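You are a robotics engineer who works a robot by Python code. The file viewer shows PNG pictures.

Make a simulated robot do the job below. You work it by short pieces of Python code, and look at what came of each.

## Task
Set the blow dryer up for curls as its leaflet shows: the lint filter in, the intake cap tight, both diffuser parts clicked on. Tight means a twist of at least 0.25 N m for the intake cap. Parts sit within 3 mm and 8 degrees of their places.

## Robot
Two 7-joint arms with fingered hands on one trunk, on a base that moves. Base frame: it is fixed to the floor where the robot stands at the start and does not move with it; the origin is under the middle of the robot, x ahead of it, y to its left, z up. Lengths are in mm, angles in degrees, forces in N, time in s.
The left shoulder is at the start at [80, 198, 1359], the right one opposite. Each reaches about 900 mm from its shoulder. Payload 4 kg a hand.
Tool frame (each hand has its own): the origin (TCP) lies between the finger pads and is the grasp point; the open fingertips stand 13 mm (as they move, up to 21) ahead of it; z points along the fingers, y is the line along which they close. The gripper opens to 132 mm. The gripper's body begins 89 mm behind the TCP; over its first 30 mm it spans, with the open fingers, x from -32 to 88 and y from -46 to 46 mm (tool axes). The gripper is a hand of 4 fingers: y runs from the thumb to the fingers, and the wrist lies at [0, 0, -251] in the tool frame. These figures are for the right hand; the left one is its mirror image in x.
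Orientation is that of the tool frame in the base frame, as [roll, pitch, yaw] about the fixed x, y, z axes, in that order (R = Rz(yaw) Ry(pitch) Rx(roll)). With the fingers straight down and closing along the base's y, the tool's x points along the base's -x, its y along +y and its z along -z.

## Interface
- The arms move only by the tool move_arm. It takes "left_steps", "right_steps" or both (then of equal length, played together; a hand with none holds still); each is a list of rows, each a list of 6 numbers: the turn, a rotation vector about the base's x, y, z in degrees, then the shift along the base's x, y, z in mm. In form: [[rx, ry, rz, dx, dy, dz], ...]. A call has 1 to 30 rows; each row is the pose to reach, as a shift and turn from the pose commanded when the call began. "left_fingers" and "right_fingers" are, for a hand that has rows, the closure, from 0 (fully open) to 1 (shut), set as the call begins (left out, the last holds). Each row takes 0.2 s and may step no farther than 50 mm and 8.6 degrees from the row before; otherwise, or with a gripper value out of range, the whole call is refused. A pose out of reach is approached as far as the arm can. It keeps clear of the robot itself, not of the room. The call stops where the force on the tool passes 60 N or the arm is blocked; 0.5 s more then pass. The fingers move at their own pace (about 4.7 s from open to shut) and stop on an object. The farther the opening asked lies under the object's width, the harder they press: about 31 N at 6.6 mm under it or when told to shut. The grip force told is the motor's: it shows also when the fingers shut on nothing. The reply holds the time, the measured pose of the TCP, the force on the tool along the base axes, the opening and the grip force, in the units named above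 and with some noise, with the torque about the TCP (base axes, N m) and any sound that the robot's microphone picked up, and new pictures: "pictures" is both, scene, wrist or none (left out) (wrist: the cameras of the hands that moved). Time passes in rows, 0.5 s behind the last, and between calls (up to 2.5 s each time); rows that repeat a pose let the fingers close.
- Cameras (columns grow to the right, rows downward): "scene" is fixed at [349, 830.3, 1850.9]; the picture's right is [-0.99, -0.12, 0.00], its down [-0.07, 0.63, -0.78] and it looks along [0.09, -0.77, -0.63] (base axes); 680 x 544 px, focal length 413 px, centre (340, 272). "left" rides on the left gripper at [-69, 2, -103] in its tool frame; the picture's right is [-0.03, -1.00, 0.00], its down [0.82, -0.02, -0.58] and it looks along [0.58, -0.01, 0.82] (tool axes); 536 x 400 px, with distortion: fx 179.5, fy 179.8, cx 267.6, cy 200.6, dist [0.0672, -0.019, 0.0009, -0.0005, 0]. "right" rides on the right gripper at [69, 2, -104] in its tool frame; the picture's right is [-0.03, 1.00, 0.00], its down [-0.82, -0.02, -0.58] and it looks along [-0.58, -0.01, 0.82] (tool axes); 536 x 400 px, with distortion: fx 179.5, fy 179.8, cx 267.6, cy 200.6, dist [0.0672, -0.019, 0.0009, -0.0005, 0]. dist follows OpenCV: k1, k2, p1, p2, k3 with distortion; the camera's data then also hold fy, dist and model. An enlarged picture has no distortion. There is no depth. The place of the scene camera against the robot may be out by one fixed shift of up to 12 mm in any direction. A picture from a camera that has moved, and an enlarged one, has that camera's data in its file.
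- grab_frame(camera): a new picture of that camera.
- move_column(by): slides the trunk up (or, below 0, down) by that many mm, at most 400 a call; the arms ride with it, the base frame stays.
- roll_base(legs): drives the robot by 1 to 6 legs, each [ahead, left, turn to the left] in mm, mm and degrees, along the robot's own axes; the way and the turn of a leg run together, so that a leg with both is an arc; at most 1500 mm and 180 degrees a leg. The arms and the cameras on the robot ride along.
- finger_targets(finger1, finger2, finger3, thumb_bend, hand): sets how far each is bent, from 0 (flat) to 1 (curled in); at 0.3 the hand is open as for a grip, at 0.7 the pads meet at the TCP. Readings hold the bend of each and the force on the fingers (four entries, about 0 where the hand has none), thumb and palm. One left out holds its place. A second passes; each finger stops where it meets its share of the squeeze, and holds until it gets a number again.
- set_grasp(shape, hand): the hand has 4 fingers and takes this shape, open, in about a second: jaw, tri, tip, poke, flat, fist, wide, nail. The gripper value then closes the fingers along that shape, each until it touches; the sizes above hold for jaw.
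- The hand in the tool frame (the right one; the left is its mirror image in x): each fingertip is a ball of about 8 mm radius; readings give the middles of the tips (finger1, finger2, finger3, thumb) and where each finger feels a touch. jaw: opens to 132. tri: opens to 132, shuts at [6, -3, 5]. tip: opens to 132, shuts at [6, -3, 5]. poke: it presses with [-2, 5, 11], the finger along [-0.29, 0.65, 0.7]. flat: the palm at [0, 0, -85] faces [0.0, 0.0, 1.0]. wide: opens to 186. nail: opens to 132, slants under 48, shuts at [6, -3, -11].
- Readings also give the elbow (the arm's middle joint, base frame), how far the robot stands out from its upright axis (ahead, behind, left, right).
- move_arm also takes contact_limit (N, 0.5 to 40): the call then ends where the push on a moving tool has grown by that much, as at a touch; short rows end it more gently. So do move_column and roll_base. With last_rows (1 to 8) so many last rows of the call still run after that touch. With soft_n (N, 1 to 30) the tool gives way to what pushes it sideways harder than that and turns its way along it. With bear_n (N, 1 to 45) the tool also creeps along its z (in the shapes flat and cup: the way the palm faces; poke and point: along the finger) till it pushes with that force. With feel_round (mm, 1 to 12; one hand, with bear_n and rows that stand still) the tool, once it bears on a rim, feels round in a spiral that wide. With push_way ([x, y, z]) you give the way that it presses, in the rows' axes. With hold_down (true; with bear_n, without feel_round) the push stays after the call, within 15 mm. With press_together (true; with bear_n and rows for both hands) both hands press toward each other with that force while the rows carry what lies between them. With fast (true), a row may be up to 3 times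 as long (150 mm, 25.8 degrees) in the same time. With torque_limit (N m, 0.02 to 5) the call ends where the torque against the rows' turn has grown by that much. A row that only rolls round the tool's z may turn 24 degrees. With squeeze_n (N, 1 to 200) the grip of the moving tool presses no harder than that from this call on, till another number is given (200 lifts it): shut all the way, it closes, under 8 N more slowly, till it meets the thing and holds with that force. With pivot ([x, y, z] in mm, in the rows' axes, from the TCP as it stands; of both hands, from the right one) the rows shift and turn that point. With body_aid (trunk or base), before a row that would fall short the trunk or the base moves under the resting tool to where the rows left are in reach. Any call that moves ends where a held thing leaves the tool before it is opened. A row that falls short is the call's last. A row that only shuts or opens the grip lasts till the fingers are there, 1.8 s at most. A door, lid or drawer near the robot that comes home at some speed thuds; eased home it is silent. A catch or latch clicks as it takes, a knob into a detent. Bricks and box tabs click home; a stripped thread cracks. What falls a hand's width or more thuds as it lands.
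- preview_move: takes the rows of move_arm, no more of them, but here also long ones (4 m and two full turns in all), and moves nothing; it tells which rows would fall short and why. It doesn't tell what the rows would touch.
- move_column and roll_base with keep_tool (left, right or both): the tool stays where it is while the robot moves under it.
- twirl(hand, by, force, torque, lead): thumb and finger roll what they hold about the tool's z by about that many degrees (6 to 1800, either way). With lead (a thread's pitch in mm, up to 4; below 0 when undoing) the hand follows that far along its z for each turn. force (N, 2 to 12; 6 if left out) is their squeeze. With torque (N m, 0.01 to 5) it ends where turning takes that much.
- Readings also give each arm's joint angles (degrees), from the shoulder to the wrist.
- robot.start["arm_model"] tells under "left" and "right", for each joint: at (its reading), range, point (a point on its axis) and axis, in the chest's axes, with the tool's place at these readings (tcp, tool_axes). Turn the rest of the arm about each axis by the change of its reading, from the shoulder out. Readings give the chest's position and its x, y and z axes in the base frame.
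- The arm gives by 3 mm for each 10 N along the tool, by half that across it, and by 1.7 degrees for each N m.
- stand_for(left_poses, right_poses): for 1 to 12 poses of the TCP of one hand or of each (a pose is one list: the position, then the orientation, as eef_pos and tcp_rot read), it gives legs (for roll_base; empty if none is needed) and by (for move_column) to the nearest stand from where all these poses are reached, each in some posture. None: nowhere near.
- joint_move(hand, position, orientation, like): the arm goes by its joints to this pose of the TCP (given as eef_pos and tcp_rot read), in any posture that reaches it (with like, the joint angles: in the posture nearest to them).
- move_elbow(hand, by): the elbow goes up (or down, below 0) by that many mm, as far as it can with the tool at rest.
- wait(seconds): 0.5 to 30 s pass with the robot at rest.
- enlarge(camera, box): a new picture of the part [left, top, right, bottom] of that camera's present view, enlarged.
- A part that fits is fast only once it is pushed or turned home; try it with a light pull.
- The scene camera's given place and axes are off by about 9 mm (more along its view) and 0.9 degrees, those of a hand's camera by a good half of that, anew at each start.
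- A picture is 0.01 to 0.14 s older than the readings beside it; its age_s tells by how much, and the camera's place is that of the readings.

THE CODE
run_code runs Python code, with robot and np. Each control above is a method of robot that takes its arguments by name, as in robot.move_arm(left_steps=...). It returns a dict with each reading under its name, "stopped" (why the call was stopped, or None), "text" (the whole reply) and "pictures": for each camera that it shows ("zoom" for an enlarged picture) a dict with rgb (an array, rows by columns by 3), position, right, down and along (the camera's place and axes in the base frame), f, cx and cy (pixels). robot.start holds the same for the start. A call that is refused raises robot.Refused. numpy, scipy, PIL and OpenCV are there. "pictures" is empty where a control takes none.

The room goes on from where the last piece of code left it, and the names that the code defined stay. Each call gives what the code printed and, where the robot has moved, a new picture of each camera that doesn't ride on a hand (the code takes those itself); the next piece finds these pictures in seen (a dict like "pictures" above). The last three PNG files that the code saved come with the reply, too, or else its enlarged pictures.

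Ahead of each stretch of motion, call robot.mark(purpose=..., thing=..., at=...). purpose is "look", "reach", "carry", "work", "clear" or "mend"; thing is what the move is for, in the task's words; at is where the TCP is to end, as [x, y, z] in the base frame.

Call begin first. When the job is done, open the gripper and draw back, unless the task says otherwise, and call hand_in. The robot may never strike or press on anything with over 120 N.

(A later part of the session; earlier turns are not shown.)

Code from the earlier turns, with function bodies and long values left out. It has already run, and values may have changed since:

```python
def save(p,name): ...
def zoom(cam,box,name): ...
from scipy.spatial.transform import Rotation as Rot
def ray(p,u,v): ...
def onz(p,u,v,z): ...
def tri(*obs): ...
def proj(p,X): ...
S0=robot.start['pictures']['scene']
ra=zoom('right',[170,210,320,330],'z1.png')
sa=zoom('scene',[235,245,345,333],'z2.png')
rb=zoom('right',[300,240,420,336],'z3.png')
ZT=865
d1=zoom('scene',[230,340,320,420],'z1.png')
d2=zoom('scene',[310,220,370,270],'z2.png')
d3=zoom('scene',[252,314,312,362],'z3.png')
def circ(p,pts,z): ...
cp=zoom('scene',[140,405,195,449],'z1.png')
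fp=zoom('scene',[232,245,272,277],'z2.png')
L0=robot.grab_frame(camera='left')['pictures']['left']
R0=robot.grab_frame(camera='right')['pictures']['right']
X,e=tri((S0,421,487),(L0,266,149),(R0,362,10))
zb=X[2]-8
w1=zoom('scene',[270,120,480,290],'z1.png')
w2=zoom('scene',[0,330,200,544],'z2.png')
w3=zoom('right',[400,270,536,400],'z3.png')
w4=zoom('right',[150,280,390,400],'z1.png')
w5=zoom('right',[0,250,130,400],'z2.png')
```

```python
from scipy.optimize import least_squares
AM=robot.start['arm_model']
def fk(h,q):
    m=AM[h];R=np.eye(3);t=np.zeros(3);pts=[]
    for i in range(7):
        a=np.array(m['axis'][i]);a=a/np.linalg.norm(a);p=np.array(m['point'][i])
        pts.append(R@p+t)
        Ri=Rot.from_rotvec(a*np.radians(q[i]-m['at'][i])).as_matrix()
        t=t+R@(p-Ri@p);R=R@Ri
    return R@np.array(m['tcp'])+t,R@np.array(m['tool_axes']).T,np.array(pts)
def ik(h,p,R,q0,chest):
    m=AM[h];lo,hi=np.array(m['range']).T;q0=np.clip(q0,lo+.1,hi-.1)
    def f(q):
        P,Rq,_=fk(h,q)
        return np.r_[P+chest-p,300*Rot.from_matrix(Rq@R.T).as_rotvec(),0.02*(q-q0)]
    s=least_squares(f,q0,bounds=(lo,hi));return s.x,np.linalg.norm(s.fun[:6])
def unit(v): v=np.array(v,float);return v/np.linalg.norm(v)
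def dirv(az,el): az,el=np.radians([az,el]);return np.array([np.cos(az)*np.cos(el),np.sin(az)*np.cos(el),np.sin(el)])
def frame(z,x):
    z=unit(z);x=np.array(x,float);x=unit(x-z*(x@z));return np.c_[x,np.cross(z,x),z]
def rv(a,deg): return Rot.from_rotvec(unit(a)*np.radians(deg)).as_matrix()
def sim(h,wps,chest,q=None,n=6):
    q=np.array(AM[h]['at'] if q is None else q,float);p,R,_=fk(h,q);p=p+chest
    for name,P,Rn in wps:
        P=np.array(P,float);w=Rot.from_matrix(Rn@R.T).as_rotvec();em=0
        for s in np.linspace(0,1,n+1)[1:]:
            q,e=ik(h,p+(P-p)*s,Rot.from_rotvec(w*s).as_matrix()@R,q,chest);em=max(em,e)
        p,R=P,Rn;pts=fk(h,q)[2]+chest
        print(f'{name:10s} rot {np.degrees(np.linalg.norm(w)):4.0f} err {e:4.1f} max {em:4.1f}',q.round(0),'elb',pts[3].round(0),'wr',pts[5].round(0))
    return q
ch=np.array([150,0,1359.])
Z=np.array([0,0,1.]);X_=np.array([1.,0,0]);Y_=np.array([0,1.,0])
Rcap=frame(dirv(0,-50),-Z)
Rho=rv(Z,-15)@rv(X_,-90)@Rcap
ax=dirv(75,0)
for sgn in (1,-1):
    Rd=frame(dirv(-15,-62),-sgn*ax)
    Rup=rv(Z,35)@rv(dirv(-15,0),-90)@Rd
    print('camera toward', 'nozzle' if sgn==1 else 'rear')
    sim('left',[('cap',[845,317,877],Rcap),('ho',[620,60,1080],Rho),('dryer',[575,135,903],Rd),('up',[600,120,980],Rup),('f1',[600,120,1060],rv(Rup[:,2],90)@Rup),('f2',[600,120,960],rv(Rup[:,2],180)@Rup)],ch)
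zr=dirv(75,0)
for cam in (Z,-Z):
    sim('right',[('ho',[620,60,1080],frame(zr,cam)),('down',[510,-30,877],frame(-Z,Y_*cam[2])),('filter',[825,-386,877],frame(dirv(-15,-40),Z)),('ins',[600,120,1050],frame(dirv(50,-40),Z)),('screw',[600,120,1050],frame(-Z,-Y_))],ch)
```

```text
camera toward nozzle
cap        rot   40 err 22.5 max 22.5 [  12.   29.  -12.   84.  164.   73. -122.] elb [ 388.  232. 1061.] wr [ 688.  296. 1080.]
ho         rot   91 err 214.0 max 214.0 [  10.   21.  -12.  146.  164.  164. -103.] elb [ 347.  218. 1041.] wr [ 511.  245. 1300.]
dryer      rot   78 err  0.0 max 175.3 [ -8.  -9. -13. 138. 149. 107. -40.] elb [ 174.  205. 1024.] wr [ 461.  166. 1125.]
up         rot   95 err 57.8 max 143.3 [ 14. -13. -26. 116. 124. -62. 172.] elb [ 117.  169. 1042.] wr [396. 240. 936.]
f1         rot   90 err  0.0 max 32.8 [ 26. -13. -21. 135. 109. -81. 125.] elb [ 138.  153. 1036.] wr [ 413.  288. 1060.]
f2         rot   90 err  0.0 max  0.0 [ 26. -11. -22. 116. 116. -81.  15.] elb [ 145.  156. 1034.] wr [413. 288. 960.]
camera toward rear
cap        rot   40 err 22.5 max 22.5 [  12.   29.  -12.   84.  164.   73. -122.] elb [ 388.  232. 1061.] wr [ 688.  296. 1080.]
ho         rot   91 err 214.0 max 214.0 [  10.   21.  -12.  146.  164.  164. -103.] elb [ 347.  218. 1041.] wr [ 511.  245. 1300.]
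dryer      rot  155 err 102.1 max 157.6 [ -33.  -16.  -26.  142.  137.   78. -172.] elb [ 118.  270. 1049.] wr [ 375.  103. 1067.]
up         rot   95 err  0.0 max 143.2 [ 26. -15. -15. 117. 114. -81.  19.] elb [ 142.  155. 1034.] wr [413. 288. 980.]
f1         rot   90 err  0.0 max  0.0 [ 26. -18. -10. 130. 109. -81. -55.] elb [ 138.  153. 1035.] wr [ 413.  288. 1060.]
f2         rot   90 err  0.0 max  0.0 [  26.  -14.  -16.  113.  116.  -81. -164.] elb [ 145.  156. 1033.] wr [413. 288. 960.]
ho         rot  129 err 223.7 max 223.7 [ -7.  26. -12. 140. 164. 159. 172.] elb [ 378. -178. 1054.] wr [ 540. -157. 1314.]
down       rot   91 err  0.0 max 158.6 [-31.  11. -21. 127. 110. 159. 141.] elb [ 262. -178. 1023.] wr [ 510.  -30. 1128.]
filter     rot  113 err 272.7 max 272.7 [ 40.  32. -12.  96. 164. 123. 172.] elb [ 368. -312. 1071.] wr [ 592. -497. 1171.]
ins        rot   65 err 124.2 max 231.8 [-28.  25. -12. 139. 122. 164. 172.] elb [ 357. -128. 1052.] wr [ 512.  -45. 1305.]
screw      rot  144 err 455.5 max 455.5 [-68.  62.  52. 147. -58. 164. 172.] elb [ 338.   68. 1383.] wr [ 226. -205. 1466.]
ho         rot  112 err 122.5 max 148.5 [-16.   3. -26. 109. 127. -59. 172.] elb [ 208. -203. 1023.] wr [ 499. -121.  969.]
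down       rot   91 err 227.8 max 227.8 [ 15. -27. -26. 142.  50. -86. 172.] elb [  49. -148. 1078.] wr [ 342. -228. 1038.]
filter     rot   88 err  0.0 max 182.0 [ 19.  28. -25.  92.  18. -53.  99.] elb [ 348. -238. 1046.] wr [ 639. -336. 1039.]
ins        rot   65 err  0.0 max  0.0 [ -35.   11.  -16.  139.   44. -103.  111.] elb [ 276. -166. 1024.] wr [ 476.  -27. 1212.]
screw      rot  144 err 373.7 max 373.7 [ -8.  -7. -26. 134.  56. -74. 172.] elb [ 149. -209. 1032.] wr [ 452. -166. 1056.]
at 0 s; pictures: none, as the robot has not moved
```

```python
def ikall(h,p,R,chest,sg=-1,q3=60):
    best=None
    for q7 in (-120,0,120):
        for q5 in (30,110):
            q,e=ik(h,np.array(p,float),R,np.array([0,-20,q3,70,q5,sg*80,q7],float),chest)
            if best is None or e<best[1]-0.01: best=(q,e)
    return best
def show(h,name,p,R,chest,sg=-1,q3=60):
    q,e=ikall(h,p,R,chest,sg,q3);pts=fk(h,q)[2]+chest
    print(f'{h} {name:10s} err {e:4.1f}',q.round(0),'elb',pts[3].round(0),'wr',pts[5].round(0));return q
ch=np.array([160,0,1359.])
show('left','cap',[845,317,877],Rcap,ch)
for a in (0,-15): show('left','ho%d'%a,[620,60,1080],rv(Z,a)@rv(X_,-90)@Rcap,ch)
Rd=frame(dirv(-15,-62),ax)
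show('left','dryer',[575,135,903],Rd,ch)
for a in (20,35,50,65):
    Rup=rv(Z,a)@rv(dirv(-15,0),-90)@Rd
    show('left','up%d'%a,[620,120,980],Rup,ch);show('left','flip%d'%a,[620,120,980],rv(Rup[:,2],180)@Rup,ch)
for a in (75,90):
  for cam in (Z,-Z): show('right','ho%d %d'%(a,cam[2]),[620,60,1080],frame(dirv(a,0),cam),ch)
for a in (0,90,180,-90): show('right','down%d'%a,[510,-30,877],frame(-Z,dirv(a,0)),ch)
show('right','filter',[825,-386,877],frame(dirv(-15,-40),Z),ch)
show('right','ins',[620,120,1050],frame(dirv(50,-40),Z),ch)
for a in (0,90,180,-90): show('right','screw%d'%a,[620,120,1050],frame(-Z,dirv(a,0)),ch)
for a in (0,90,180,-90): show('right','cone%d'%a,[500,-488,930],frame(-Z,dirv(a,0)),ch)
def getpose(r,h): return np.array(r[h+'_eef_pos'],float),Rot.from_euler('xyz',r[h+'_tcp_rot'],degrees=True).as_matrix()
def row(p0,R0,p,R): return list(np.degrees(Rot.from_matrix(R@R0.T).as_rotvec()))+list(np.array(p,float)-p0)
p0,R0_=getpose(robot.start,'left')
print(robot.preview_move(left_steps=[row(p0,R0_,[685,317,877],rv(Z,15)@Rcap),row(p0,R0_,[460,60,1080],Rho)])['text'])
p0,R0_=getpose(robot.start,'right')
print(robot.preview_move(right_steps=[row(p0,R0_,[460,-20,1080],frame(zr,-Z))])['text'])
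```

```text
left cap        err  0.0 [ 15.   2.  47.  41.  28. -60.  87.] elb [ 389.  238. 1107.] wr [ 683.  317. 1070.]
left ho0        err  0.0 [ 14. -51.  55.  91. 109. -76. 117.] elb [ 160.  178. 1089.] wr [ 458.  253. 1080.]
left ho-15      err  0.0 [  18.  -39.   58.   78.  120. -100.  127.] elb [ 222.  192. 1082.] wr [ 514.  288. 1080.]
left dryer      err  0.0 [ -8. -55.  61.  95.  29. -88.  19.] elb [ 158.  209. 1100.] wr [ 461.  166. 1125.]
left up20       err  0.0 [  29.  -36.   53.   62.  123. -104.   22.] elb [ 226.  190. 1073.] wr [483. 331. 980.]
left flip20     err  0.0 [  29.  -32.   43.   70.  123. -103. -156.] elb [ 223.  189. 1059.] wr [483. 331. 980.]
left up35       err  0.0 [ 25. -47.  51.  74. 118. -80.   9.] elb [ 170.  165. 1081.] wr [433. 288. 980.]
left flip35     err  0.0 [  25.  -41.   38.   84.  116.  -80. -167.] elb [ 165.  163. 1063.] wr [433. 288. 980.]
left up50       err  0.0 [ 13. -55.  48.  83. 120. -49.  -9.] elb [ 117.  169. 1092.] wr [396. 234. 980.]
left flip50     err  0.0 [ 13. -54.  46.  84. 119. -49. 171.] elb [ 117.  169. 1090.] wr [396. 234. 980.]
left up65       err  0.0 [-11. -52.  33.  95.  -9.  15.  92.] elb [  90.  226. 1085.] wr [374. 172. 980.]
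left flip65     err  0.0 [-11. -50.  30.  97. -10.  15. -88.] elb [  89.  226. 1082.] wr [374. 172. 980.]
right ho75 1     err  0.0 [ -3. -34.  58.  72. 113. -86.  32.] elb [ 248. -197. 1081.] wr [ 555. -183. 1080.]
right ho75 -1    err  0.0 [  -3.  -29.   49.   80.  112.  -86. -145.] elb [ 248. -197. 1066.] wr [ 555. -183. 1080.]
right ho90 1     err  0.0 [  -1.  -21.   59.   56.  125. -108.   39.] elb [ 313. -196. 1093.] wr [ 620. -191. 1080.]
right ho90 -1    err  0.0 [  -1.  -17.   50.   64.  125. -108. -138.] elb [ 313. -196. 1078.] wr [ 620. -191. 1080.]
right down0      err  0.0 [ -32.  -45.   82.   60.   41. -120.  162.] elb [ 249. -192. 1127.] wr [ 510.  -30. 1128.]
right down90     err  0.0 [ -32.  -47.   86.   56.   39. -117.   71.] elb [ 249. -191. 1136.] wr [ 510.  -30. 1128.]
right down180    err  0.0 [ -32.  -41.   73.   67.   44. -125.  -15.] elb [ 249. -191. 1110.] wr [ 510.  -30. 1128.]
right down-90    err  0.0 [ -32.  -43.   78.   64.   42. -122. -106.] elb [ 249. -191. 1119.] wr [ 510.  -30. 1128.]
right filter     err  0.0 [ 19.  -3.  38.  55.  17. -47.  96.] elb [ 351. -236. 1075.] wr [ 639. -336. 1039.]
right ins        err  0.0 [-33. -33.  64.  89.  38. -85.  99.] elb [ 260. -184. 1092.] wr [ 496.  -27. 1212.]
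right screw0     err  0.0 [ -40.   11.   74.   29.   61. -150. -169.] elb [ 394.  -69. 1214.] wr [ 620.  120. 1301.]
right screw90    err  0.0 [ -40.   12.   67.   37.   68. -157.  108.] elb [ 398.  -65. 1199.] wr [ 620.  120. 1301.]
right screw180   err  0.0 [ -40.   11.   71.   32.   64. -152.   14.] elb [ 395.  -67. 1208.] wr [ 620.  120. 1301.]
right screw-90   err  0.0 [ -40.   10.   83.   15.   53. -139.  -87.] elb [ 389.  -73. 1239.] wr [ 620.  120. 1301.]
right cone0      err  0.0 [  48.  -18.   63.   66.   57. -144.   99.] elb [ 301. -266. 1106.] wr [ 500. -488. 1181.]
right cone90     err  0.0 [  48.  -20.   68.   61.   54. -140.    6.] elb [ 299. -265. 1116.] wr [ 500. -488. 1181.]
right cone180    err  0.0 [  48.  -27.   85.   45.   46. -128.  -92.] elb [ 296. -261. 1151.] wr [ 500. -488. 1181.]
right cone-90    err  0.0 [  48.  -19.   65.   64.   56. -143. -172.] elb [ 300. -266. 1109.] wr [ 500. -488. 1181.]
left hand would fall short: row 2 (row 2: joint 5 at its end (1 is at the shoulder); short by 353.0 mm and 85.0 degrees; another posture of the arm reaches the last pose; with body_aid the robot looks for a place from which the rows are in reach)
left fingertips at the last pose, as now bent (base frame): [[477.0, 63.0, 1007.0], [445.0, 47.0, 1007.0], [445.0, 47.0, 1155.0], [478.0, 63.0, 1155.0]]
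right hand would fall short: row 1 (row 1: joint 4, 5 at its end (1 is at the shoulder); short by 119.0 mm and 63.0 degrees; another posture of the arm reaches the last pose; with body_aid the robot looks for a place from which the rows are in reach)
right fingertips at the last pose, as now bent (base frame): [[388.0, 5.0, 1063.0], [389.0, 5.0, 1099.0], [531.0, -33.0, 1098.0], [531.0, -33.0, 1062.0]]
at 0 s; pictures: scene
```

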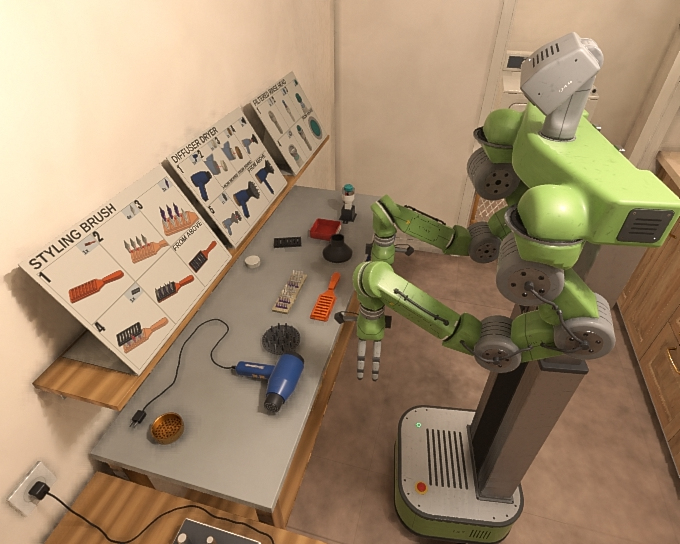

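```python
ch0=np.array([0,0,1359.])
nS=dirv(-8.3,0);pS=np.array([825,424,1130.])
def swing(h,p,R,q3=70):
    q1=show(h,'t',p,R,ch0,q3=q3);q0=np.array(AM[h]['at']);a=fk(h,q0)[0]+ch0;b=np.array(p,float)
    for s in np.linspace(0,1,9):
        P=fk(h,q0+(q1-q0)*s)[0]+ch0;t=np.clip((P-a)@(b-a)/((b-a)@(b-a)),0,1)
        print('  ',P.round(0),'dev',round(np.linalg.norm(P-a-t*(b-a))),'shelf',round((P-pS)@nS))
    return q1
RL1=frame(dirv(0,-42),Z)
qL1=swing('left',[565,315,1010],RL1)
RR1=frame(dirv(25,-25),Z)
qR1=swing('right',[470,-200,1060],RR1)
Rcap=frame(dirv(0,-50),Z)
sim('left',[('cap',[845,317,890],Rcap),('back',[700,280,1020],Rcap),('ho',[620,60,1080],rv(Z,-15)@rv(X_,-90)@Rcap),('dryer',[575,135,903],Rd)],ch,qL1)
sim('right',[('ho',[620,60,1080],frame(zr,Z)),('down',[510,-30,877],frame(-Z,Y_)),('filter',[825,-386,877],frame(dirv(-8,-40),Z)),('ins',[600,120,1050],frame(dirv(50,-40),Z))],ch,qR1)
```

```text
left t          err  0.0 [ 21. -38.  72.  76.  39. -77. -91.] elb [ 100.  206. 1108.] wr [ 378.  315. 1178.]
   [367. 124. 988.] dev 0 shelf -410
   [ 440.  264. 1019.] dev 53 shelf -358
   [ 492.  364. 1111.] dev 133 shelf -320
   [ 531.  397. 1220.] dev 228 shelf -287
   [ 567.  368. 1297.] dev 292 shelf -247
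   [ 606.  309. 1307.] dev 299 shelf -200
   [ 633.  263. 1242.] dev 247 shelf -166
   [ 626.  263. 1127.] dev 142 shelf -173
   [ 565.  315. 1010.] dev 0 shelf -242
right t          err  0.0 [ 28. -66.  74.  96.  75. -76.  52.] elb [  -5. -152. 1129.] wr [ 264. -296. 1166.]
   [ 346. -173.  988.] dev 0 shelf -388
   [ 386. -303. 1008.] dev 119 shelf -329
   [ 423. -398. 1076.] dev 204 shelf -280
   [ 457. -439. 1164.] dev 261 shelf -240
   [ 490. -422. 1238.] dev 285 shelf -209
   [ 520. -364. 1268.] dev 270 shelf -188
   [ 536. -291. 1241.] dev 213 shelf -183
   [ 523. -230. 1163.] dev 120 shelf -205
   [ 470. -200. 1060.] dev 0 shelf -261
cap        rot    8 err  0.0 max  0.0 [ 15.   1.  48.  42.  29. -62. -92.] elb [ 388.  238. 1110.] wr [ 683.  317. 1083.]
back       rot    0 err  0.0 max  0.0 [ 15. -41.  78.  78.  37. -90. -78.] elb [ 256.  202. 1119.] wr [ 538.  280. 1213.]
ho         rot   91 err  0.0 max  0.0 [  18.  -50.   80.   59.  121. -100.  -61.] elb [ 225.  193. 1124.] wr [ 514.  288. 1080.]
dryer      rot   78 err  0.0 max  0.0 [ -8. -63.  74.  86.  27. -81.  16.] elb [ 157.  210. 1126.] wr [ 461.  166. 1125.]
ho         rot   56 err  0.0 max  0.0 [ -3. -35.  61.  70. 113. -86.  31.] elb [ 248. -197. 1086.] wr [ 555. -183. 1080.]
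down       rot   91 err  0.0 max  0.0 [ -32.  -41.   74.   67.   44. -124.   75.] elb [ 249. -191. 1111.] wr [ 510.  -30. 1128.]
filter     rot  107 err  0.0 max  0.0 [ 22.  -3.  42.  50.  29. -47.  80.] elb [ 353. -244. 1082.] wr [ 634. -359. 1039.]
ins        rot   58 err  0.0 max  0.0 [-36. -41.  71.  87.  35. -81.  99.] elb [ 242. -195. 1105.] wr [ 476.  -27. 1212.]
at 0 s; pictures: none, as the robot has not moved
```

```python
RL1=frame(dirv(12,-22),Z)
qL1=swing('left',[580,315,1010],RL1)
RR1=frame(dirv(0,-15),Z)
qR1=swing('right',[545,-260,1070],RR1)
```

```text
left t          err  0.0 [ 14. -40.  57.  84.  14. -38. -84.] elb [  55.  192. 1081.] wr [ 352.  267. 1104.]
   [367. 124. 988.] dev 0 shelf -410
   [ 422.  261. 1006.] dev 66 shelf -376
   [ 457.  363. 1081.] dev 140 shelf -356
   [ 483.  405. 1179.] dev 214 shelf -335
   [ 514.  386. 1255.] dev 263 shelf -302
   [ 555.  334. 1275.] dev 267 shelf -255
   [ 593.  286. 1227.] dev 219 shelf -209
   [ 609.  276. 1127.] dev 126 shelf -192
   [ 580.  315. 1010.] dev 0 shelf -227
right t          err  0.0 [ 16. -59.  71.  89.  41. -34.  66.] elb [   7. -177. 1116.] wr [ 302. -260. 1135.]
   [ 346. -173.  988.] dev 0 shelf -388
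   [ 377. -297. 1003.] dev 102 shelf -339
   [ 402. -392. 1065.] dev 179 shelf -300
   [ 429. -438. 1149.] dev 227 shelf -267
   [ 462. -432. 1224.] dev 245 shelf -235
   [ 502. -387. 1261.] dev 233 shelf -202
   [ 540. -328. 1244.] dev 186 shelf -174
   [ 559. -279. 1174.] dev 106 shelf -161
   [ 545. -260. 1070.] dev 0 shelf -178
at 0 s; pictures: none, as the robot has not moved
```

```python
LAST=robot.start
CAL=[]
def tipsW(r,h):
    p,R=getpose(r,h);return np.array(r[h+'_fingertips'])@R.T+p
sc0=robot.enlarge(camera='scene',box=[320,270,440,390])['pictures']['zoom']
tw0=tipsW(LAST,'left');print(proj(sc0,tw0))
def brief(r,hs=('left','right')):
    print('t',r.get('t'),'stopped',r['stopped'],{k:v for k,v in r.items() if 'sound' in k or 'heard' in k})
    for h in hs:
        print(' ',h,r[h+'_eef_pos'],r[h+'_tcp_rot'],'F',r[h+'_ft_force'],'T',r[h+'_torque'],'w',r[h+'_gripper_width'],'g',r[h+'_grasp_force'])
        print('     q',r[h+'_joint angles'],'ff',r[h+'_finger forces'],'tips',r[h+'_fingertips'])
    ex={k:v for k,v in r.items() if k not in robot.start}
    if ex: print('  extra',ex)
def eul(R): return list(Rot.from_matrix(R).as_euler('xyz',degrees=True))
RL1=frame(dirv(5,-32),Z);pL1=np.array([570,315,1020.])
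qL1=show('left','t',pL1,RL1,ch0,q3=70)
robot.mark(purpose='reach',thing='intake cap',at=list(pL1))
try:
    LAST=robot.joint_move(hand='left',position=list(pL1),orientation=eul(RL1),like=list(qL1));brief(LAST)
except robot.Refused as e: print('refused',e)
```

```text
[[221.8 507.8]
 [288.7 514. ]
 [303.9 312.3]
 [244.8 305.4]]
left t          err  0.0 [ 20. -41.  66.  82.  32. -60. -92.] elb [  73.  196. 1096.] wr [ 358.  296. 1153.]
t 5.5 stopped None {}
  left [569.6, 316.2, 1019.4] [-180.0, -57.9, 4.9] F [0.4, 0.0, -0.4] T [-0.01, 0.0, -0.02] w 132.0 g 0.1
     q [19.7, -41.4, 66.2, 82.9, 32.1, -60.4, -91.8] ff [0.0, 0.0, 0.0, 0.0, 0.0, 0.0] tips [[-18.5, 74.5, 5.5], [18.6, 74.5, 5.2], [18.5, -73.1, 4.6], [-17.9, -74.3, 4.4]]
  right [347.9, -174.6, 987.3] [180.0, 0.0, -179.9] F [-0.9, 0.2, 1.3] T [-0.01, 0.0, 0.0] w 132.2 g 0.0
     q [-5.1, -55.7, 86.2, 85.5, 112.3, 156.8, 27.5] ff [0.0, 0.1, 0.0, 0.0, 0.0, 0.0] tips [[16.9, 73.9, 5.2], [-18.0, 74.2, 5.4], [-17.9, -73.8, 5.3], [17.5, -74.3, 5.0]]
at 5 s; pictures: scene, 034_zoom.png
```

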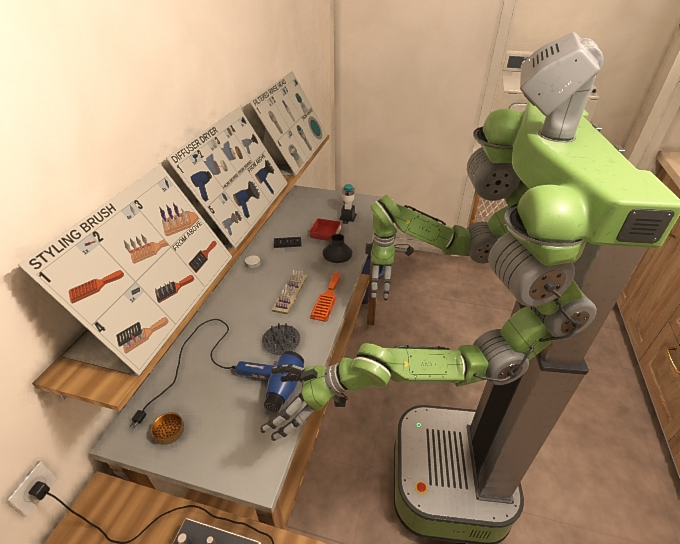

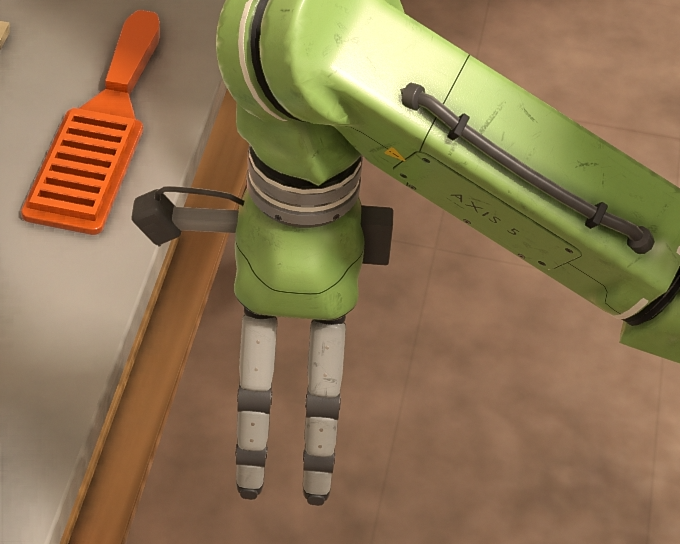

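```python
def grab(c,name=None):
    p=robot.grab_frame(camera=c)['pictures'][c];p['cam']=c;p['r']=LAST
    if name: save(p,name)
    return p
def zoom(cam,box,name=None):
    p=robot.enlarge(camera=cam,box=[int(round(b)) for b in box])['pictures']['zoom'];p['cam']=cam;p['r']=LAST
    if name: save(p,name)
    return p
sc1=zoom('scene',[240,375,340,455],'z1.png');tw1=tipsW(LAST,'left');print(proj(sc1,tw1))
sc2=zoom('scene',[340,245,420,309],'z2.png');tw2=tipsW(LAST,'right');print(proj(sc2,tw2))
L1=grab('left','z3.png')
```

```text
[[255.4  63.7]
 [191.8   8.2]
 [115.6 399. ]
 [188.2 455.4]]
[[347.9 485.3]
 [250.8 478.7]
 [273.  222. ]
 [363.4 227.1]]
at 5 s; pictures: z1.png, z2.png, z3.png
```

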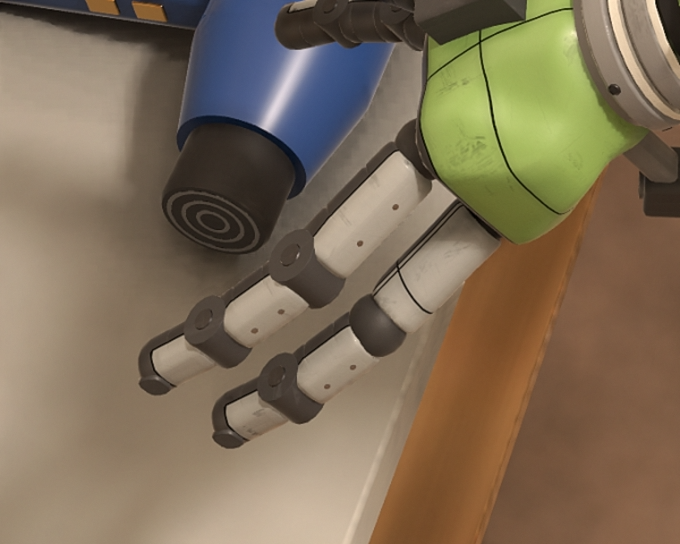

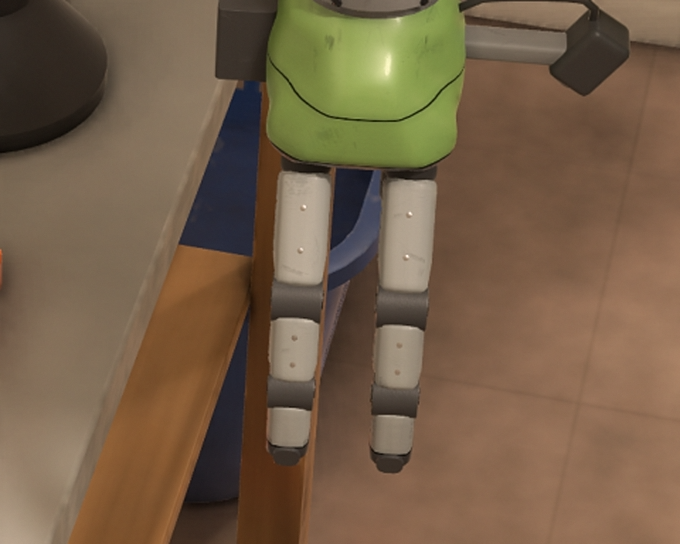

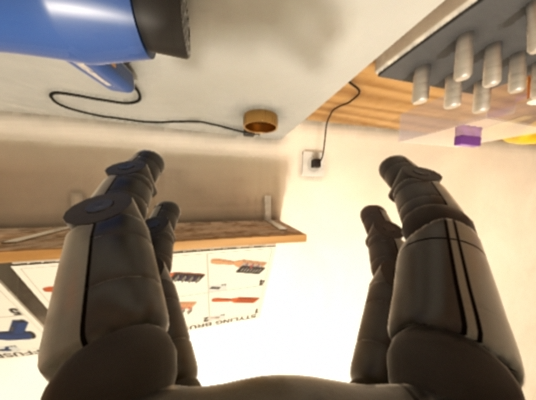

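```python
la=zoom('left',[225,95,345,185],'z1.png')
lb=zoom('left',[20,0,220,150],'z2.png')
lc=zoom('left',[190,185,330,290],'z3.png')
```

```text
at 5 s; pictures: z1.png, z2.png, z3.png
```

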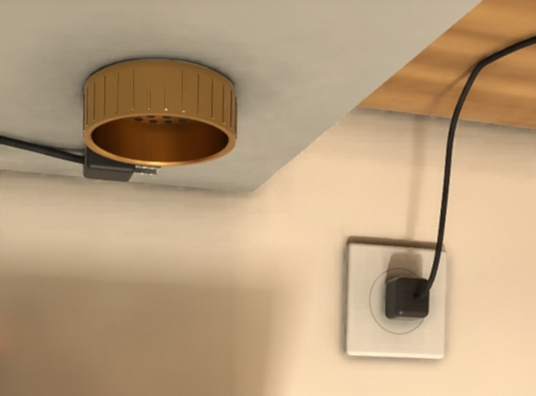

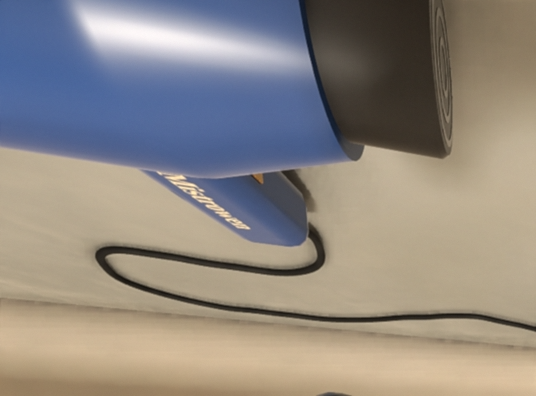

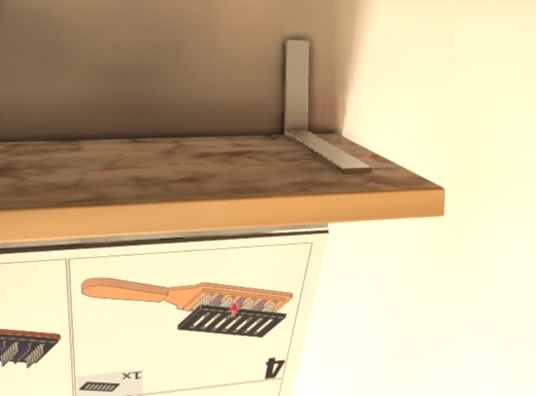

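```python
RR1=frame(dirv(20,-28),Z);pR1=np.array([480,-210,1050.])
qR1=show('right','t',pR1,RR1,ch0,q3=70)
robot.mark(purpose='reach',thing='intake cap',at=list(pR1))
try:
    LAST=robot.joint_move(hand='right',position=list(pR1),orientation=eul(RR1),like=list(qR1));brief(LAST)
except robot.Refused as e: print('refused',e)
R1=grab('right','z1.png')
```

```text
right t          err  0.0 [ 25. -66.  74.  96.  65. -71.  58.] elb [  -5. -159. 1129.] wr [ 272. -286. 1168.]
refused it found no way there; nothing moved
at 5 s; pictures: scene, z1.png
```

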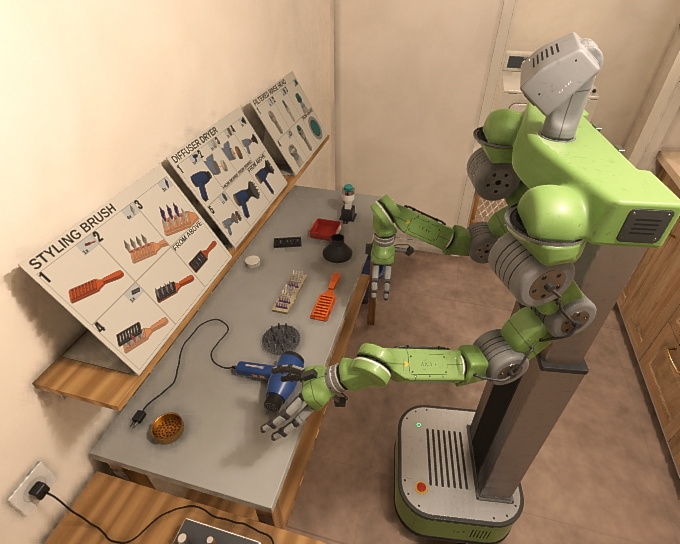

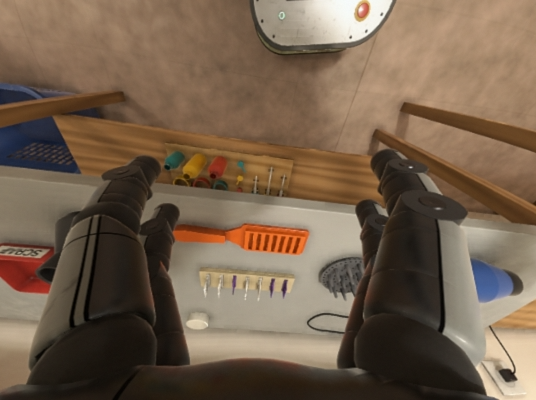

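```python
for pp,az,el in (([520,-260,1040],10,-28),([525,-300,1030],0,-30),([530,-340,1020],-8,-32),([540,-370,1020],-15,-30)):
    RR1=frame(dirv(az,el),Z);pR1=np.array(pp,float)
    qR1=show('right','t',pR1,RR1,ch0,q3=70)
    robot.mark(purpose='reach',thing='intake cap',at=list(pR1))
    try:
        LAST=robot.joint_move(hand='right',position=list(pR1),orientation=eul(RR1),like=list(qR1));brief(LAST);break
    except robot.Refused as e: print('refused',e)
R1=grab('right','z1.png')
```

```text
right t          err  0.0 [ 24. -58.  75.  87.  55. -63.  64.] elb [  24. -172. 1121.] wr [ 302. -299. 1158.]
refused it found no way there; nothing moved
right t          err  0.0 [ 24. -57.  75.  86.  43. -58.  74.] elb [  29. -175. 1118.] wr [ 307. -300. 1156.]
refused it found no way there; nothing moved
right t          err  0.0 [ 25. -53.  74.  83.  35. -57.  83.] elb [  43. -181. 1114.] wr [ 319. -310. 1153.]
refused it found no way there; nothing moved
right t          err  0.0 [ 25. -48.  71.  82.  26. -53.  90.] elb [  53. -186. 1106.] wr [ 330. -314. 1146.]
refused it found no way there; nothing moved
at 5 s; pictures: scene, z1.png
```

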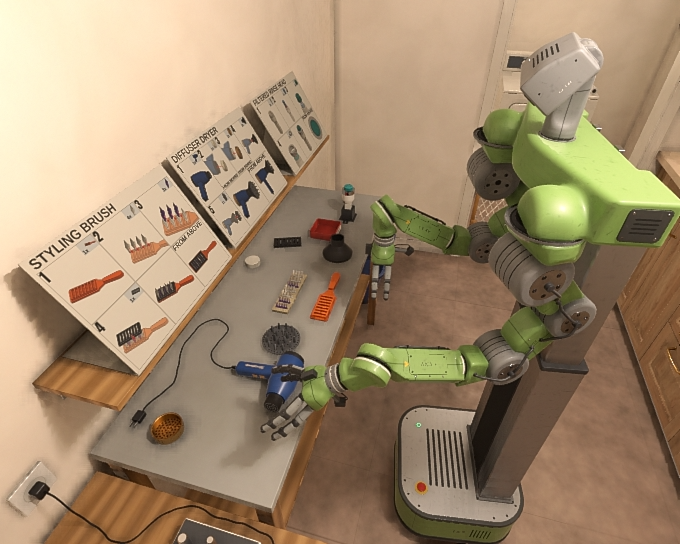

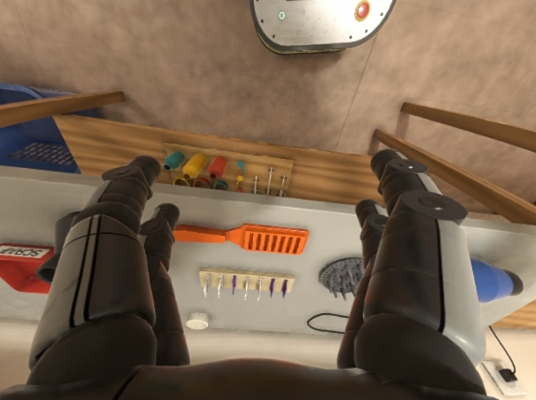

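```python
q0=np.array(AM['right']['at']);a=fk('right',q0)[0]+ch0
def dev(q1):
    b=fk('right',q1)[0]+ch0;m=0;zl=1e9
    for s in np.linspace(0,1,11):
        P=fk('right',q0+(q1-q0)*s)[0]+ch0;t=np.clip((P-a)@(b-a)/((b-a)@(b-a)),0,1);m=max(m,np.linalg.norm(P-a-t*(b-a)));zl=min(zl,P[2])
    return m,zl,b
rng=np.random.default_rng(0);res=[]
for i in range(2500):
    q1=np.array([rng.uniform(-25,25),rng.uniform(-60,-20),rng.uniform(55,85),rng.uniform(50,105),rng.uniform(20,140),rng.uniform(-60,-28),50])
    b=fk('right',q1)[0]+ch0
    if not(1000<b[2]<1200 and b[0]<620 and b[1]<60): continue
    m,zl,b=dev(q1);res.append((m,zl,b,q1))
res.sort(key=lambda t:t[0])
for m,zl,b,q1 in res[:20]: print(round(m),round(zl),b.round(0),q1.round(0),(fk('right',q1)[1][:,2]*100).round(0))
```

```text
108 958 [ 545. -311. 1007.] [ 24. -49.  63.  62. 139. -33.  50.] [99. -6.  9.]
154 986 [ 570. -316. 1189.] [ 25. -53.  76.  76. 113. -28.  50.] [97. -1. 25.]
155 977 [ 559. -266. 1087.] [ 25. -56.  81.  55. 132. -46.  50.] [97. 16. 18.]
163 980 [ 516. -271. 1195.] [ 21. -58.  65.  89. 137. -32.  50.] [93.  2. 37.]
165 982 [ 567. -286. 1183.] [ 25. -41.  58.  83. 123. -38.  50.] [93. 12. 34.]
167 965 [ 575. -176. 1004.] [  8. -51.  75.  51. 133. -31.  50.] [97. 23.  2.]
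168 965 [ 581. -188. 1023.] [ 10. -42.  56.  66. 130. -31.  50.] [97. 21. 10.]
168 964 [ 559. -190. 1014.] [ 13. -51.  72.  53. 137. -41.  50.] [96. 26. 10.]
168 978 [ 567. -247. 1145.] [ 22. -46.  68.  66. 137. -48.  50.] [91. 22. 36.]
172 977 [ 607. -201. 1123.] [ 13. -39.  66.  61. 135. -41.  50.] [92. 27. 30.]
172 983 [ 553. -258. 1186.] [ 23. -59.  82.  68. 130. -43.  50.] [93. 17. 32.]
174 972 [ 535. -181. 1071.] [ 10. -59.  68.  73. 132. -32.  50.] [97. 22. 14.]
175 974 [ 554. -202. 1060.] [ 13. -50.  60.  75. 124. -32.  50.] [97. 20. 12.]
175 979 [ 568. -168. 1141.] [  7. -54.  73.  72. 134. -30.  50.] [94. 24. 26.]
179 972 [ 504. -200. 1084.] [ 16. -58.  58.  84. 133. -39.  50.] [96. 20. 20.]
179 975 [ 540. -157. 1117.] [  6. -52.  59.  81. 136. -32.  50.] [93. 26. 26.]
180 973 [ 585. -191. 1083.] [ 16. -38.  60.  61. 136. -50.  50.] [90. 34. 28.]
180 958 [ 485. -125. 1014.] [  2. -60.  56.  81. 136. -30.  50.] [95. 31.  6.]
182 981 [ 573. -193. 1164.] [ 12. -53.  76.  70. 130. -36.  50.] [92. 25. 29.]
182 988 [ 575. -283. 1196.] [ 22. -48.  67.  86.  90. -29.  50.] [98.  6. 19.]
at 5 s; pictures: none, as the robot has not moved
```

```python
for q1 in ([15,-52,72,56,130,-40,42],[17,-52,72,57,131,-35,42],[20,-52,70,58,133,-32,42]):
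    q1=np.array(q1,float);m,zl,b=dev(q1);RR1=Rot.from_matrix(fk('right',q1)[1]).as_matrix();pR1=b;print(m,zl,b,RR1*100)
    robot.mark(purpose='reach',thing='intake cap',at=list(pR1))
    try:
        LAST=robot.joint_move(hand='right',position=list(pR1),orientation=eul(RR1),like=list(q1));brief(LAST);break
    except robot.Refused as e: print('refused',e)
R1=grab('right','z1.png')
```

```text
173.67842159354564 968.6785401380534 [ 559.7 -198.3 1020.2] [[ 19.4  17.4  96.5]
 [-87.8 -40.8  25. ]
 [ 43.8 -89.6   7.3]]
refused it found no way there; nothing moved
153.52518609556984 967.9520091507803 [ 564.6 -233.9 1023.5] [[ 10.7  11.6  98.7]
 [-91.6 -37.5  14.4]
 [ 38.7 -92.    6.6]]
refused it found no way there; nothing moved
132.88594007090916 964.3734540141469 [ 556.6 -269.5 1009.6] [[  2.5   5.5  99.8]
 [-94.5 -32.4   4.1]
 [ 32.6 -94.4   4.3]]
refused it found no way there; nothing moved
at 5 s; pictures: scene, z1.png
```

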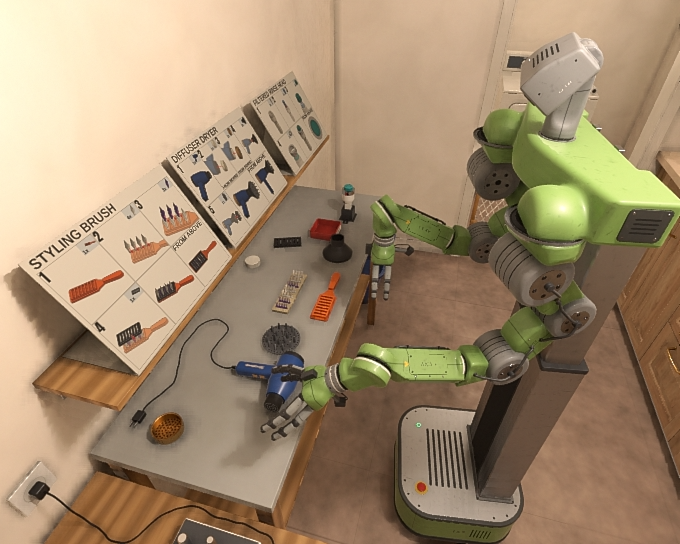

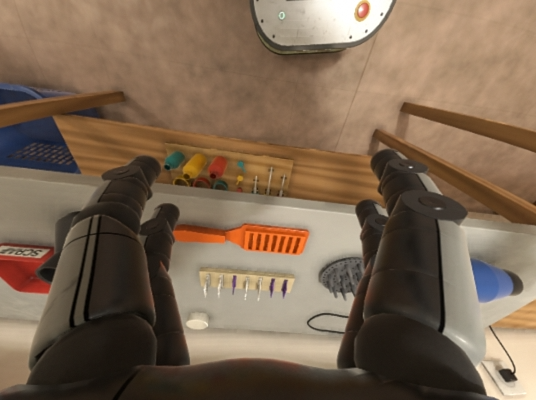

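```python
p0,R0_=getpose(LAST,'right')
for q1 in ([15,-50,72,60,125,-45,42],[10,-45,75,60,113,-45,42],[15,-45,75,60,100,-45,42],[10,-45,75,55,135,-45,42]):
    q1=np.array(q1,float);rows=[]
    for s in np.linspace(0,1,25)[1:]:
        P,Rq,_=fk('right',q0+(q1-q0)*s);rows.append(row(p0,R0_,P+ch0,Rot.from_matrix(Rq).as_matrix()))
    print(P+ch0)
    rows+= [row(p0,R0_,[460,0,1080],frame(zr,Z)),row(p0,R0_,[360,-100,1000],frame(-Z,Y_))]
    r=robot.preview_move(right_steps=rows);print(r['text'][:600]);
print(r.keys())
```

```text
[ 568.2 -179.1 1065.6]
right hand would fall short: row 19, 20, 21, 22, 23, 24, 25, 26 (row 19: the arm would meet the robot's body; short by 16.0 mm and 6.0 degrees; another posture of the arm reaches the last pose; with body_aid the robot looks for a place from which the rows are in reach)
right fingertips at the last pose, as now bent (base frame): [[433.0, -81.0, 995.0], [433.0, -117.0, 995.0], [285.0, -117.0, 995.0], [285.0, -81.0, 995.0]]
[ 595.9 -132.1 1108.2]
right hand would fall short: row 19, 25, 26 (row 19: the arm would meet the robot's body; short by 6.0 mm and 2.0 degrees; another posture of the arm reaches the last pose; with body_aid the robot looks for a place from which the rows are in reach)
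right fingertips at the last pose, as now bent (base frame): [[433.0, -81.0, 995.0], [433.0, -117.0, 995.0], [285.0, -117.0, 995.0], [285.0, -81.0, 995.0]]
[ 600.4 -174.6 1072.8]
right hand would fall short: row 19, 20, 21, 22, 23, 24, 25, 26 (row 19: the arm would meet the robot's body; short by 23.0 mm and 8.0 degrees; another posture of the arm reaches the last pose; with body_aid the robot looks for a place from which the rows are in reach)
right fingertips at the last pose, as now bent (base frame): [[433.0, -81.0, 995.0], [433.0, -117.0, 995.0], [285.0, -117.0, 995.0], [285.0, -81.0, 995.0]]
[ 594.4 -154.9 1119.8]
right hand would fall short: row 19, 25, 26 (row 19: the arm would meet the robot's body; short by 5.0 mm and 2.0 degrees; another posture of the arm reaches the last pose; with body_aid the robot looks for a place from which the rows are in reach)
right fingertips at the last pose, as now bent (base frame): [[433.0, -81.0, 995.0], [433.0, -117.0, 995.0], [285.0, -117.0, 995.0], [285.0, -81.0, 995.0]]
dict_keys(['stopped', 'text', 'right hand would fall short', 'right fingertips at the last pose, as now bent (base frame)', 'pictures'])
at 5 s; pictures: scene
```

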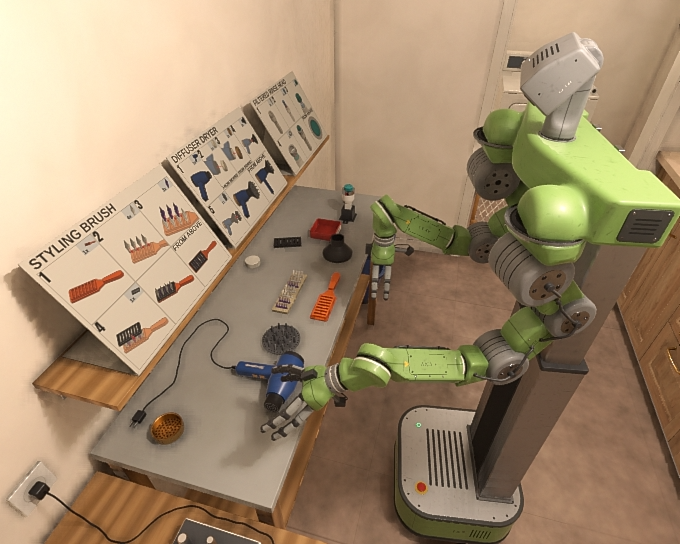

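```python
for p in (S0,sa,d1,d2,d3,cp,fp,w1,w2,sc0): p['cam']='scene'
for p in (ra,rb,w3,w4,w5,R0): p['cam']='right'
L0['cam']='left'
CORR={c:np.zeros(6) for c in ('scene','left','right')}
def cor(p,C=None):
    c=(C or CORR)[p['cam']];M=np.c_[p['right'],p['down'],p['along']]
    M2=M@Rot.from_rotvec(np.radians(c[3:])).as_matrix()
    q=dict(p);q.update(position=np.array(p['position'])+M@c[:3],right=M2[:,0],down=M2[:,1],along=M2[:,2]);return q
KNOWN=[(sc0,250,484,tw0[0]),(sc0,317,490,tw0[1]),(sc1,157,370,tw1[2]),(sc1,231,424,tw1[3]),(sc1,295,28,tw1[0]),(sc2,390,448,tw2[0]),(sc2,289,441,tw2[1])]
PTS=dict(rack1=[(ra,433,227),(sa,325,418)],rack2=[(ra,416,276),(sa,228,400)],rack3=[(ra,113,204),(sa,446,185)],filt=[(ra,109,375),(sa,108,92)],
 s1=[(w3,468,364),(w2,15,434),(la,444,359)],s2=[(w3,392,362),(w2,106,334),(la,346,354)],s3=[(w3,388,259),(w2,68,477),(la,447,250)],s4=[(w3,322,254),(la,348,243)],
 tcorner=[(w2,229,316),(la,255,193)],shelf=[(w2,303,195),(lc,444,215)],shelfu=[(w2,306,206),(lc,443,188)],btn=[(S0,421.5,487),(L0,266,149),(R0,362,10)],
 mis=[(d1,143,168),(lb,250,227)])
def bundle(verbose=True):
    names=list(PTS);X0=np.array([tri(*[(cor(p),u,v) for p,u,v in PTS[n]])[0] for n in names])
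    def f(x,rep=False):
        C={c:x[6*i:6*i+6] for i,c in enumerate(('scene','left','right'))};X=x[18:].reshape(-1,3);r=[]
        r+=list(C['scene']/np.array([9,9,12,.6,.6,.6]))
        for c in ('left','right'): r+=list(C[c]/np.array([3,3,4,.35,.35,.35]))
        def res(p,u,v,P,s0):
            q=cor(p,C);o,d=ray(q,u,v);D=np.linalg.norm(P-o);e=np.cross(d,P-o);s=np.hypot(s0,D*np.hypot(1.5/p['f'],0 if p['cam']=='scene' else 0.001))
            return e/s,np.linalg.norm(e)
        for p,u,v,P in KNOWN:
            e,m=res(p,u,v,P,1.0);r+=list(e)
            if rep: print('known',round(m,1),end='; ')
        for n,P in zip(names,X):
            ms=[]
            for p,u,v in PTS[n]:
                e,m=res(p,u,v,P,0.5);r+=list(e);ms.append(round(float(m),1))
            if rep: print(n,P,ms)
        return np.array(r)
    s=least_squares(f,np.r_[CORR['scene'],CORR['left'],CORR['right'],X0.ravel()],loss='soft_l1')
    for i,c in enumerate(('scene','left','right')): CORR[c]=s.x[6*i:6*i+6];print(c,[round(float(v),2) for v in CORR[c]])
    if verbose: f(s.x,True)
    return dict(zip(names,s.x[18:].reshape(-1,3)))
B=bundle()
```

```text
scene [-12.35, 10.82, 6.09, -0.14, -0.07, 0.21]
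left [-1.45, 2.13, -0.72, -0.11, -0.08, 0.14]
right [-0.06, 0.17, 2.26, 0.07, -0.2, -0.26]
known 1.3; known 1.2; known 1.5; known 0.5; known 1.4; known 0.8; known 0.9; rack1 [ 650.5 -123.9  858.7] [1.1, 0.6]
rack2 [ 706.3 -131.8  859.7] [0.6, 0.3]
rack3 [ 620.5 -327.7  858.1] [0.2, 0.1]
filt [ 843.1 -381.8  868.4] [0.1, 0.1]
s1 [1064.4  563.5  967.7] [1.1, 0.6, 0.5]
s2 [1048.7  479.9  966.8] [2.7, 1.1, 0.3]
s3 [1063.4  563.2  883.2] [2.7, 0.6, 0.6]
s4 [1037.5  475.7  886.1] [0.4, 0.1]
tcorner [1030.7  404.3  854.1] [1.2, 0.6]
shelf [ 838.8  432.1 1133.5] [0.2, 0.1]
shelfu [ 842.   432.1 1118. ] [0.2, 0.1]
btn [141.2 125.2 257.5] [3.7, 1.6, 4.0]
mis [716.6 121.8 885.9] [0.1, 0.3]
at 5 s; pictures: none, as the robot has not moved
```

```python
for pp,az,el in (([440,-30,1060],75,0),([510,-40,1050],52,0),([560,-80,1040],33,0),([590,-110,1035],22,0)):
    RR1=frame(dirv(az,el),Z);pR1=np.array(pp,float)
    qR1=show('right','t',pR1,RR1,ch0,q3=65);print(dev(qR1))
    if qR1[5]>0: continue
    robot.mark(purpose='reach',thing='intake cap',at=list(pR1))
    try:
        LAST=robot.joint_move(hand='right',position=list(pR1),orientation=eul(RR1),like=list(qR1));brief(LAST);break
    except robot.Refused as e: print('refused',e)
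R1=grab('right','z1.png')
```

```text
right t          err  0.0 [  14.  -39.   64.   65.  125. -108.   36.] elb [  79. -197. 1092.] wr [ 375. -273. 1060.]
(np.float64(326.0716607853374), np.float64(986.5202963400419), array([ 440.,  -30., 1060.]))
solution.py:74: UserWarning: Gimbal lock detected. Setting third angle to zero since it is not possible to uniquely determine all angles.
t 9.3 stopped stopped (left hand): the arm was blocked (arm near the robot's body); the commanded pose is now the measured one {}
  left [569.7, 316.2, 1019.5] [-180.0, -57.9, 4.9] F [-0.6, 0.5, -1.2] T [0.0, 0.02, 0.03] w 132.0 g 0.2
     q [19.6, -43.0, 69.2, 81.1, 32.0, -60.0, -92.0] ff [0.0, 0.0, 0.0, 0.1, 0.0, 0.1] tips [[-18.5, 74.5, 5.5], [18.6, 74.5, 5.2], [18.5, -73.1, 4.6], [-17.9, -74.3, 4.4]]
  right [508.0, 11.0, 1068.6] [-76.5, -80.9, -72.9] F [-0.7, -0.5, -0.3] T [0.02, 0.03, -0.01] w 132.3 g 0.1
     q [-21.3, -57.3, 67.0, 78.6, 115.9, -11.5, -11.2] ff [0.0, 0.0, 0.0, 0.1, 0.0, 0.0] tips [[16.9, 73.9, 5.2], [-18.0, 74.2, 5.4], [-17.9, -73.8, 5.3], [17.5, -74.3, 5.0]]
  extra {'stops so far': 1, 'stopped (left hand)': "the arm was blocked (arm near the robot's body); the commanded pose is now the measured one"}
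at 9 s; pictures: scene, z1.png
```

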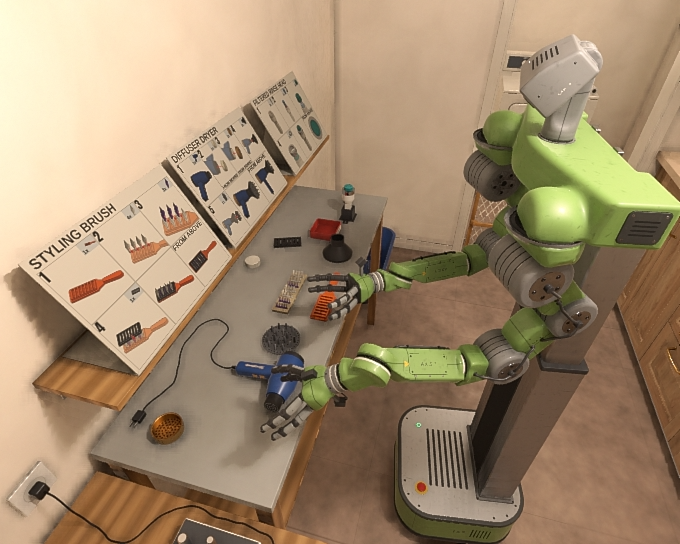

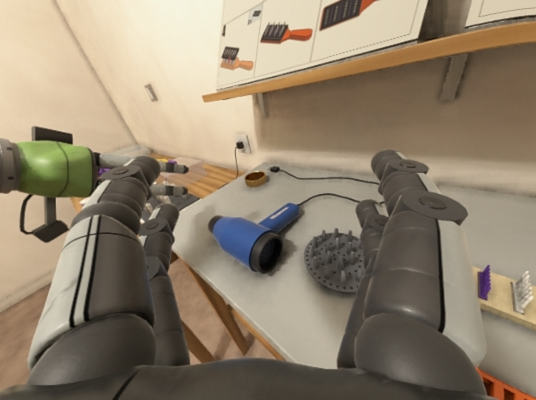

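```python
print(LAST['text'])
rc=zoom('right',[200,195,310,280],'z1.png')
rd=zoom('right',[195,85,305,200],'z2.png')
re_=zoom('right',[290,215,400,300],'z3.png')
```

```text
t: 9.3
left_eef_pos: [569.7, 316.2, 1019.5]
left_tcp_rot: [-180.0, -57.9, 4.9]
left_ft_force: [-0.6, 0.5, -1.2]
left_torque: [0.0, 0.02, 0.03]
left_gripper_width: 132.0
left_grasp_force: 0.2
left_shape: jaw
left_bend: [0.3, 0.3, 0.3, 0.3]
left_finger forces: [0.0, 0.0, 0.0, 0.1, 0.0, 0.1]
left_fingertips: [[-18.5, 74.5, 5.5], [18.6, 74.5, 5.2], [18.5, -73.1, 4.6], [-17.9, -74.3, 4.4]]
left_joint angles: [19.6, -43.0, 69.2, 81.1, 32.0, -60.0, -92.0]
left_elbow: [73.5, 199.2, 1097.6]
right_eef_pos: [508.0, 11.0, 1068.6]
right_tcp_rot: [-76.5, -80.9, -72.9]
right_ft_force: [-0.7, -0.5, -0.3]
right_torque: [0.02, 0.03, -0.01]
right_gripper_width: 132.3
right_grasp_force: 0.1
right_shape: jaw
right_bend: [0.3, 0.3, 0.3, 0.3]
right_finger forces: [0.0, 0.0, 0.0, 0.1, 0.0, 0.0]
right_fingertips: [[16.9, 73.9, 5.2], [-18.0, 74.2, 5.4], [-17.9, -73.8, 5.3], [17.5, -74.3, 5.0]]
right_joint angles: [-21.3, -57.3, 67.0, 78.6, 115.9, -11.5, -11.2]
right_elbow: [9.2, -225.7, 1105.1]
trunk travel left (down, up): [-764.0, 76.0]
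robot x, y, heading: [-1.3, 1.1, 0.0]
stands out: [602.0, 275.0, 400.0, 320.0]
chest position: [1.4, 0.7, 1354.4]
chest axes: [[1.0, 0.0, -0.0007], [0.0, 1.0, -0.0001], [0.0007, 0.0001, 1.0]]
stops so far: 1
stopped (left hand): the arm was blocked (arm near the robot's body); the commanded pose is now the measured one
at 9 s; pictures: z1.png, z2.png, z3.png
```

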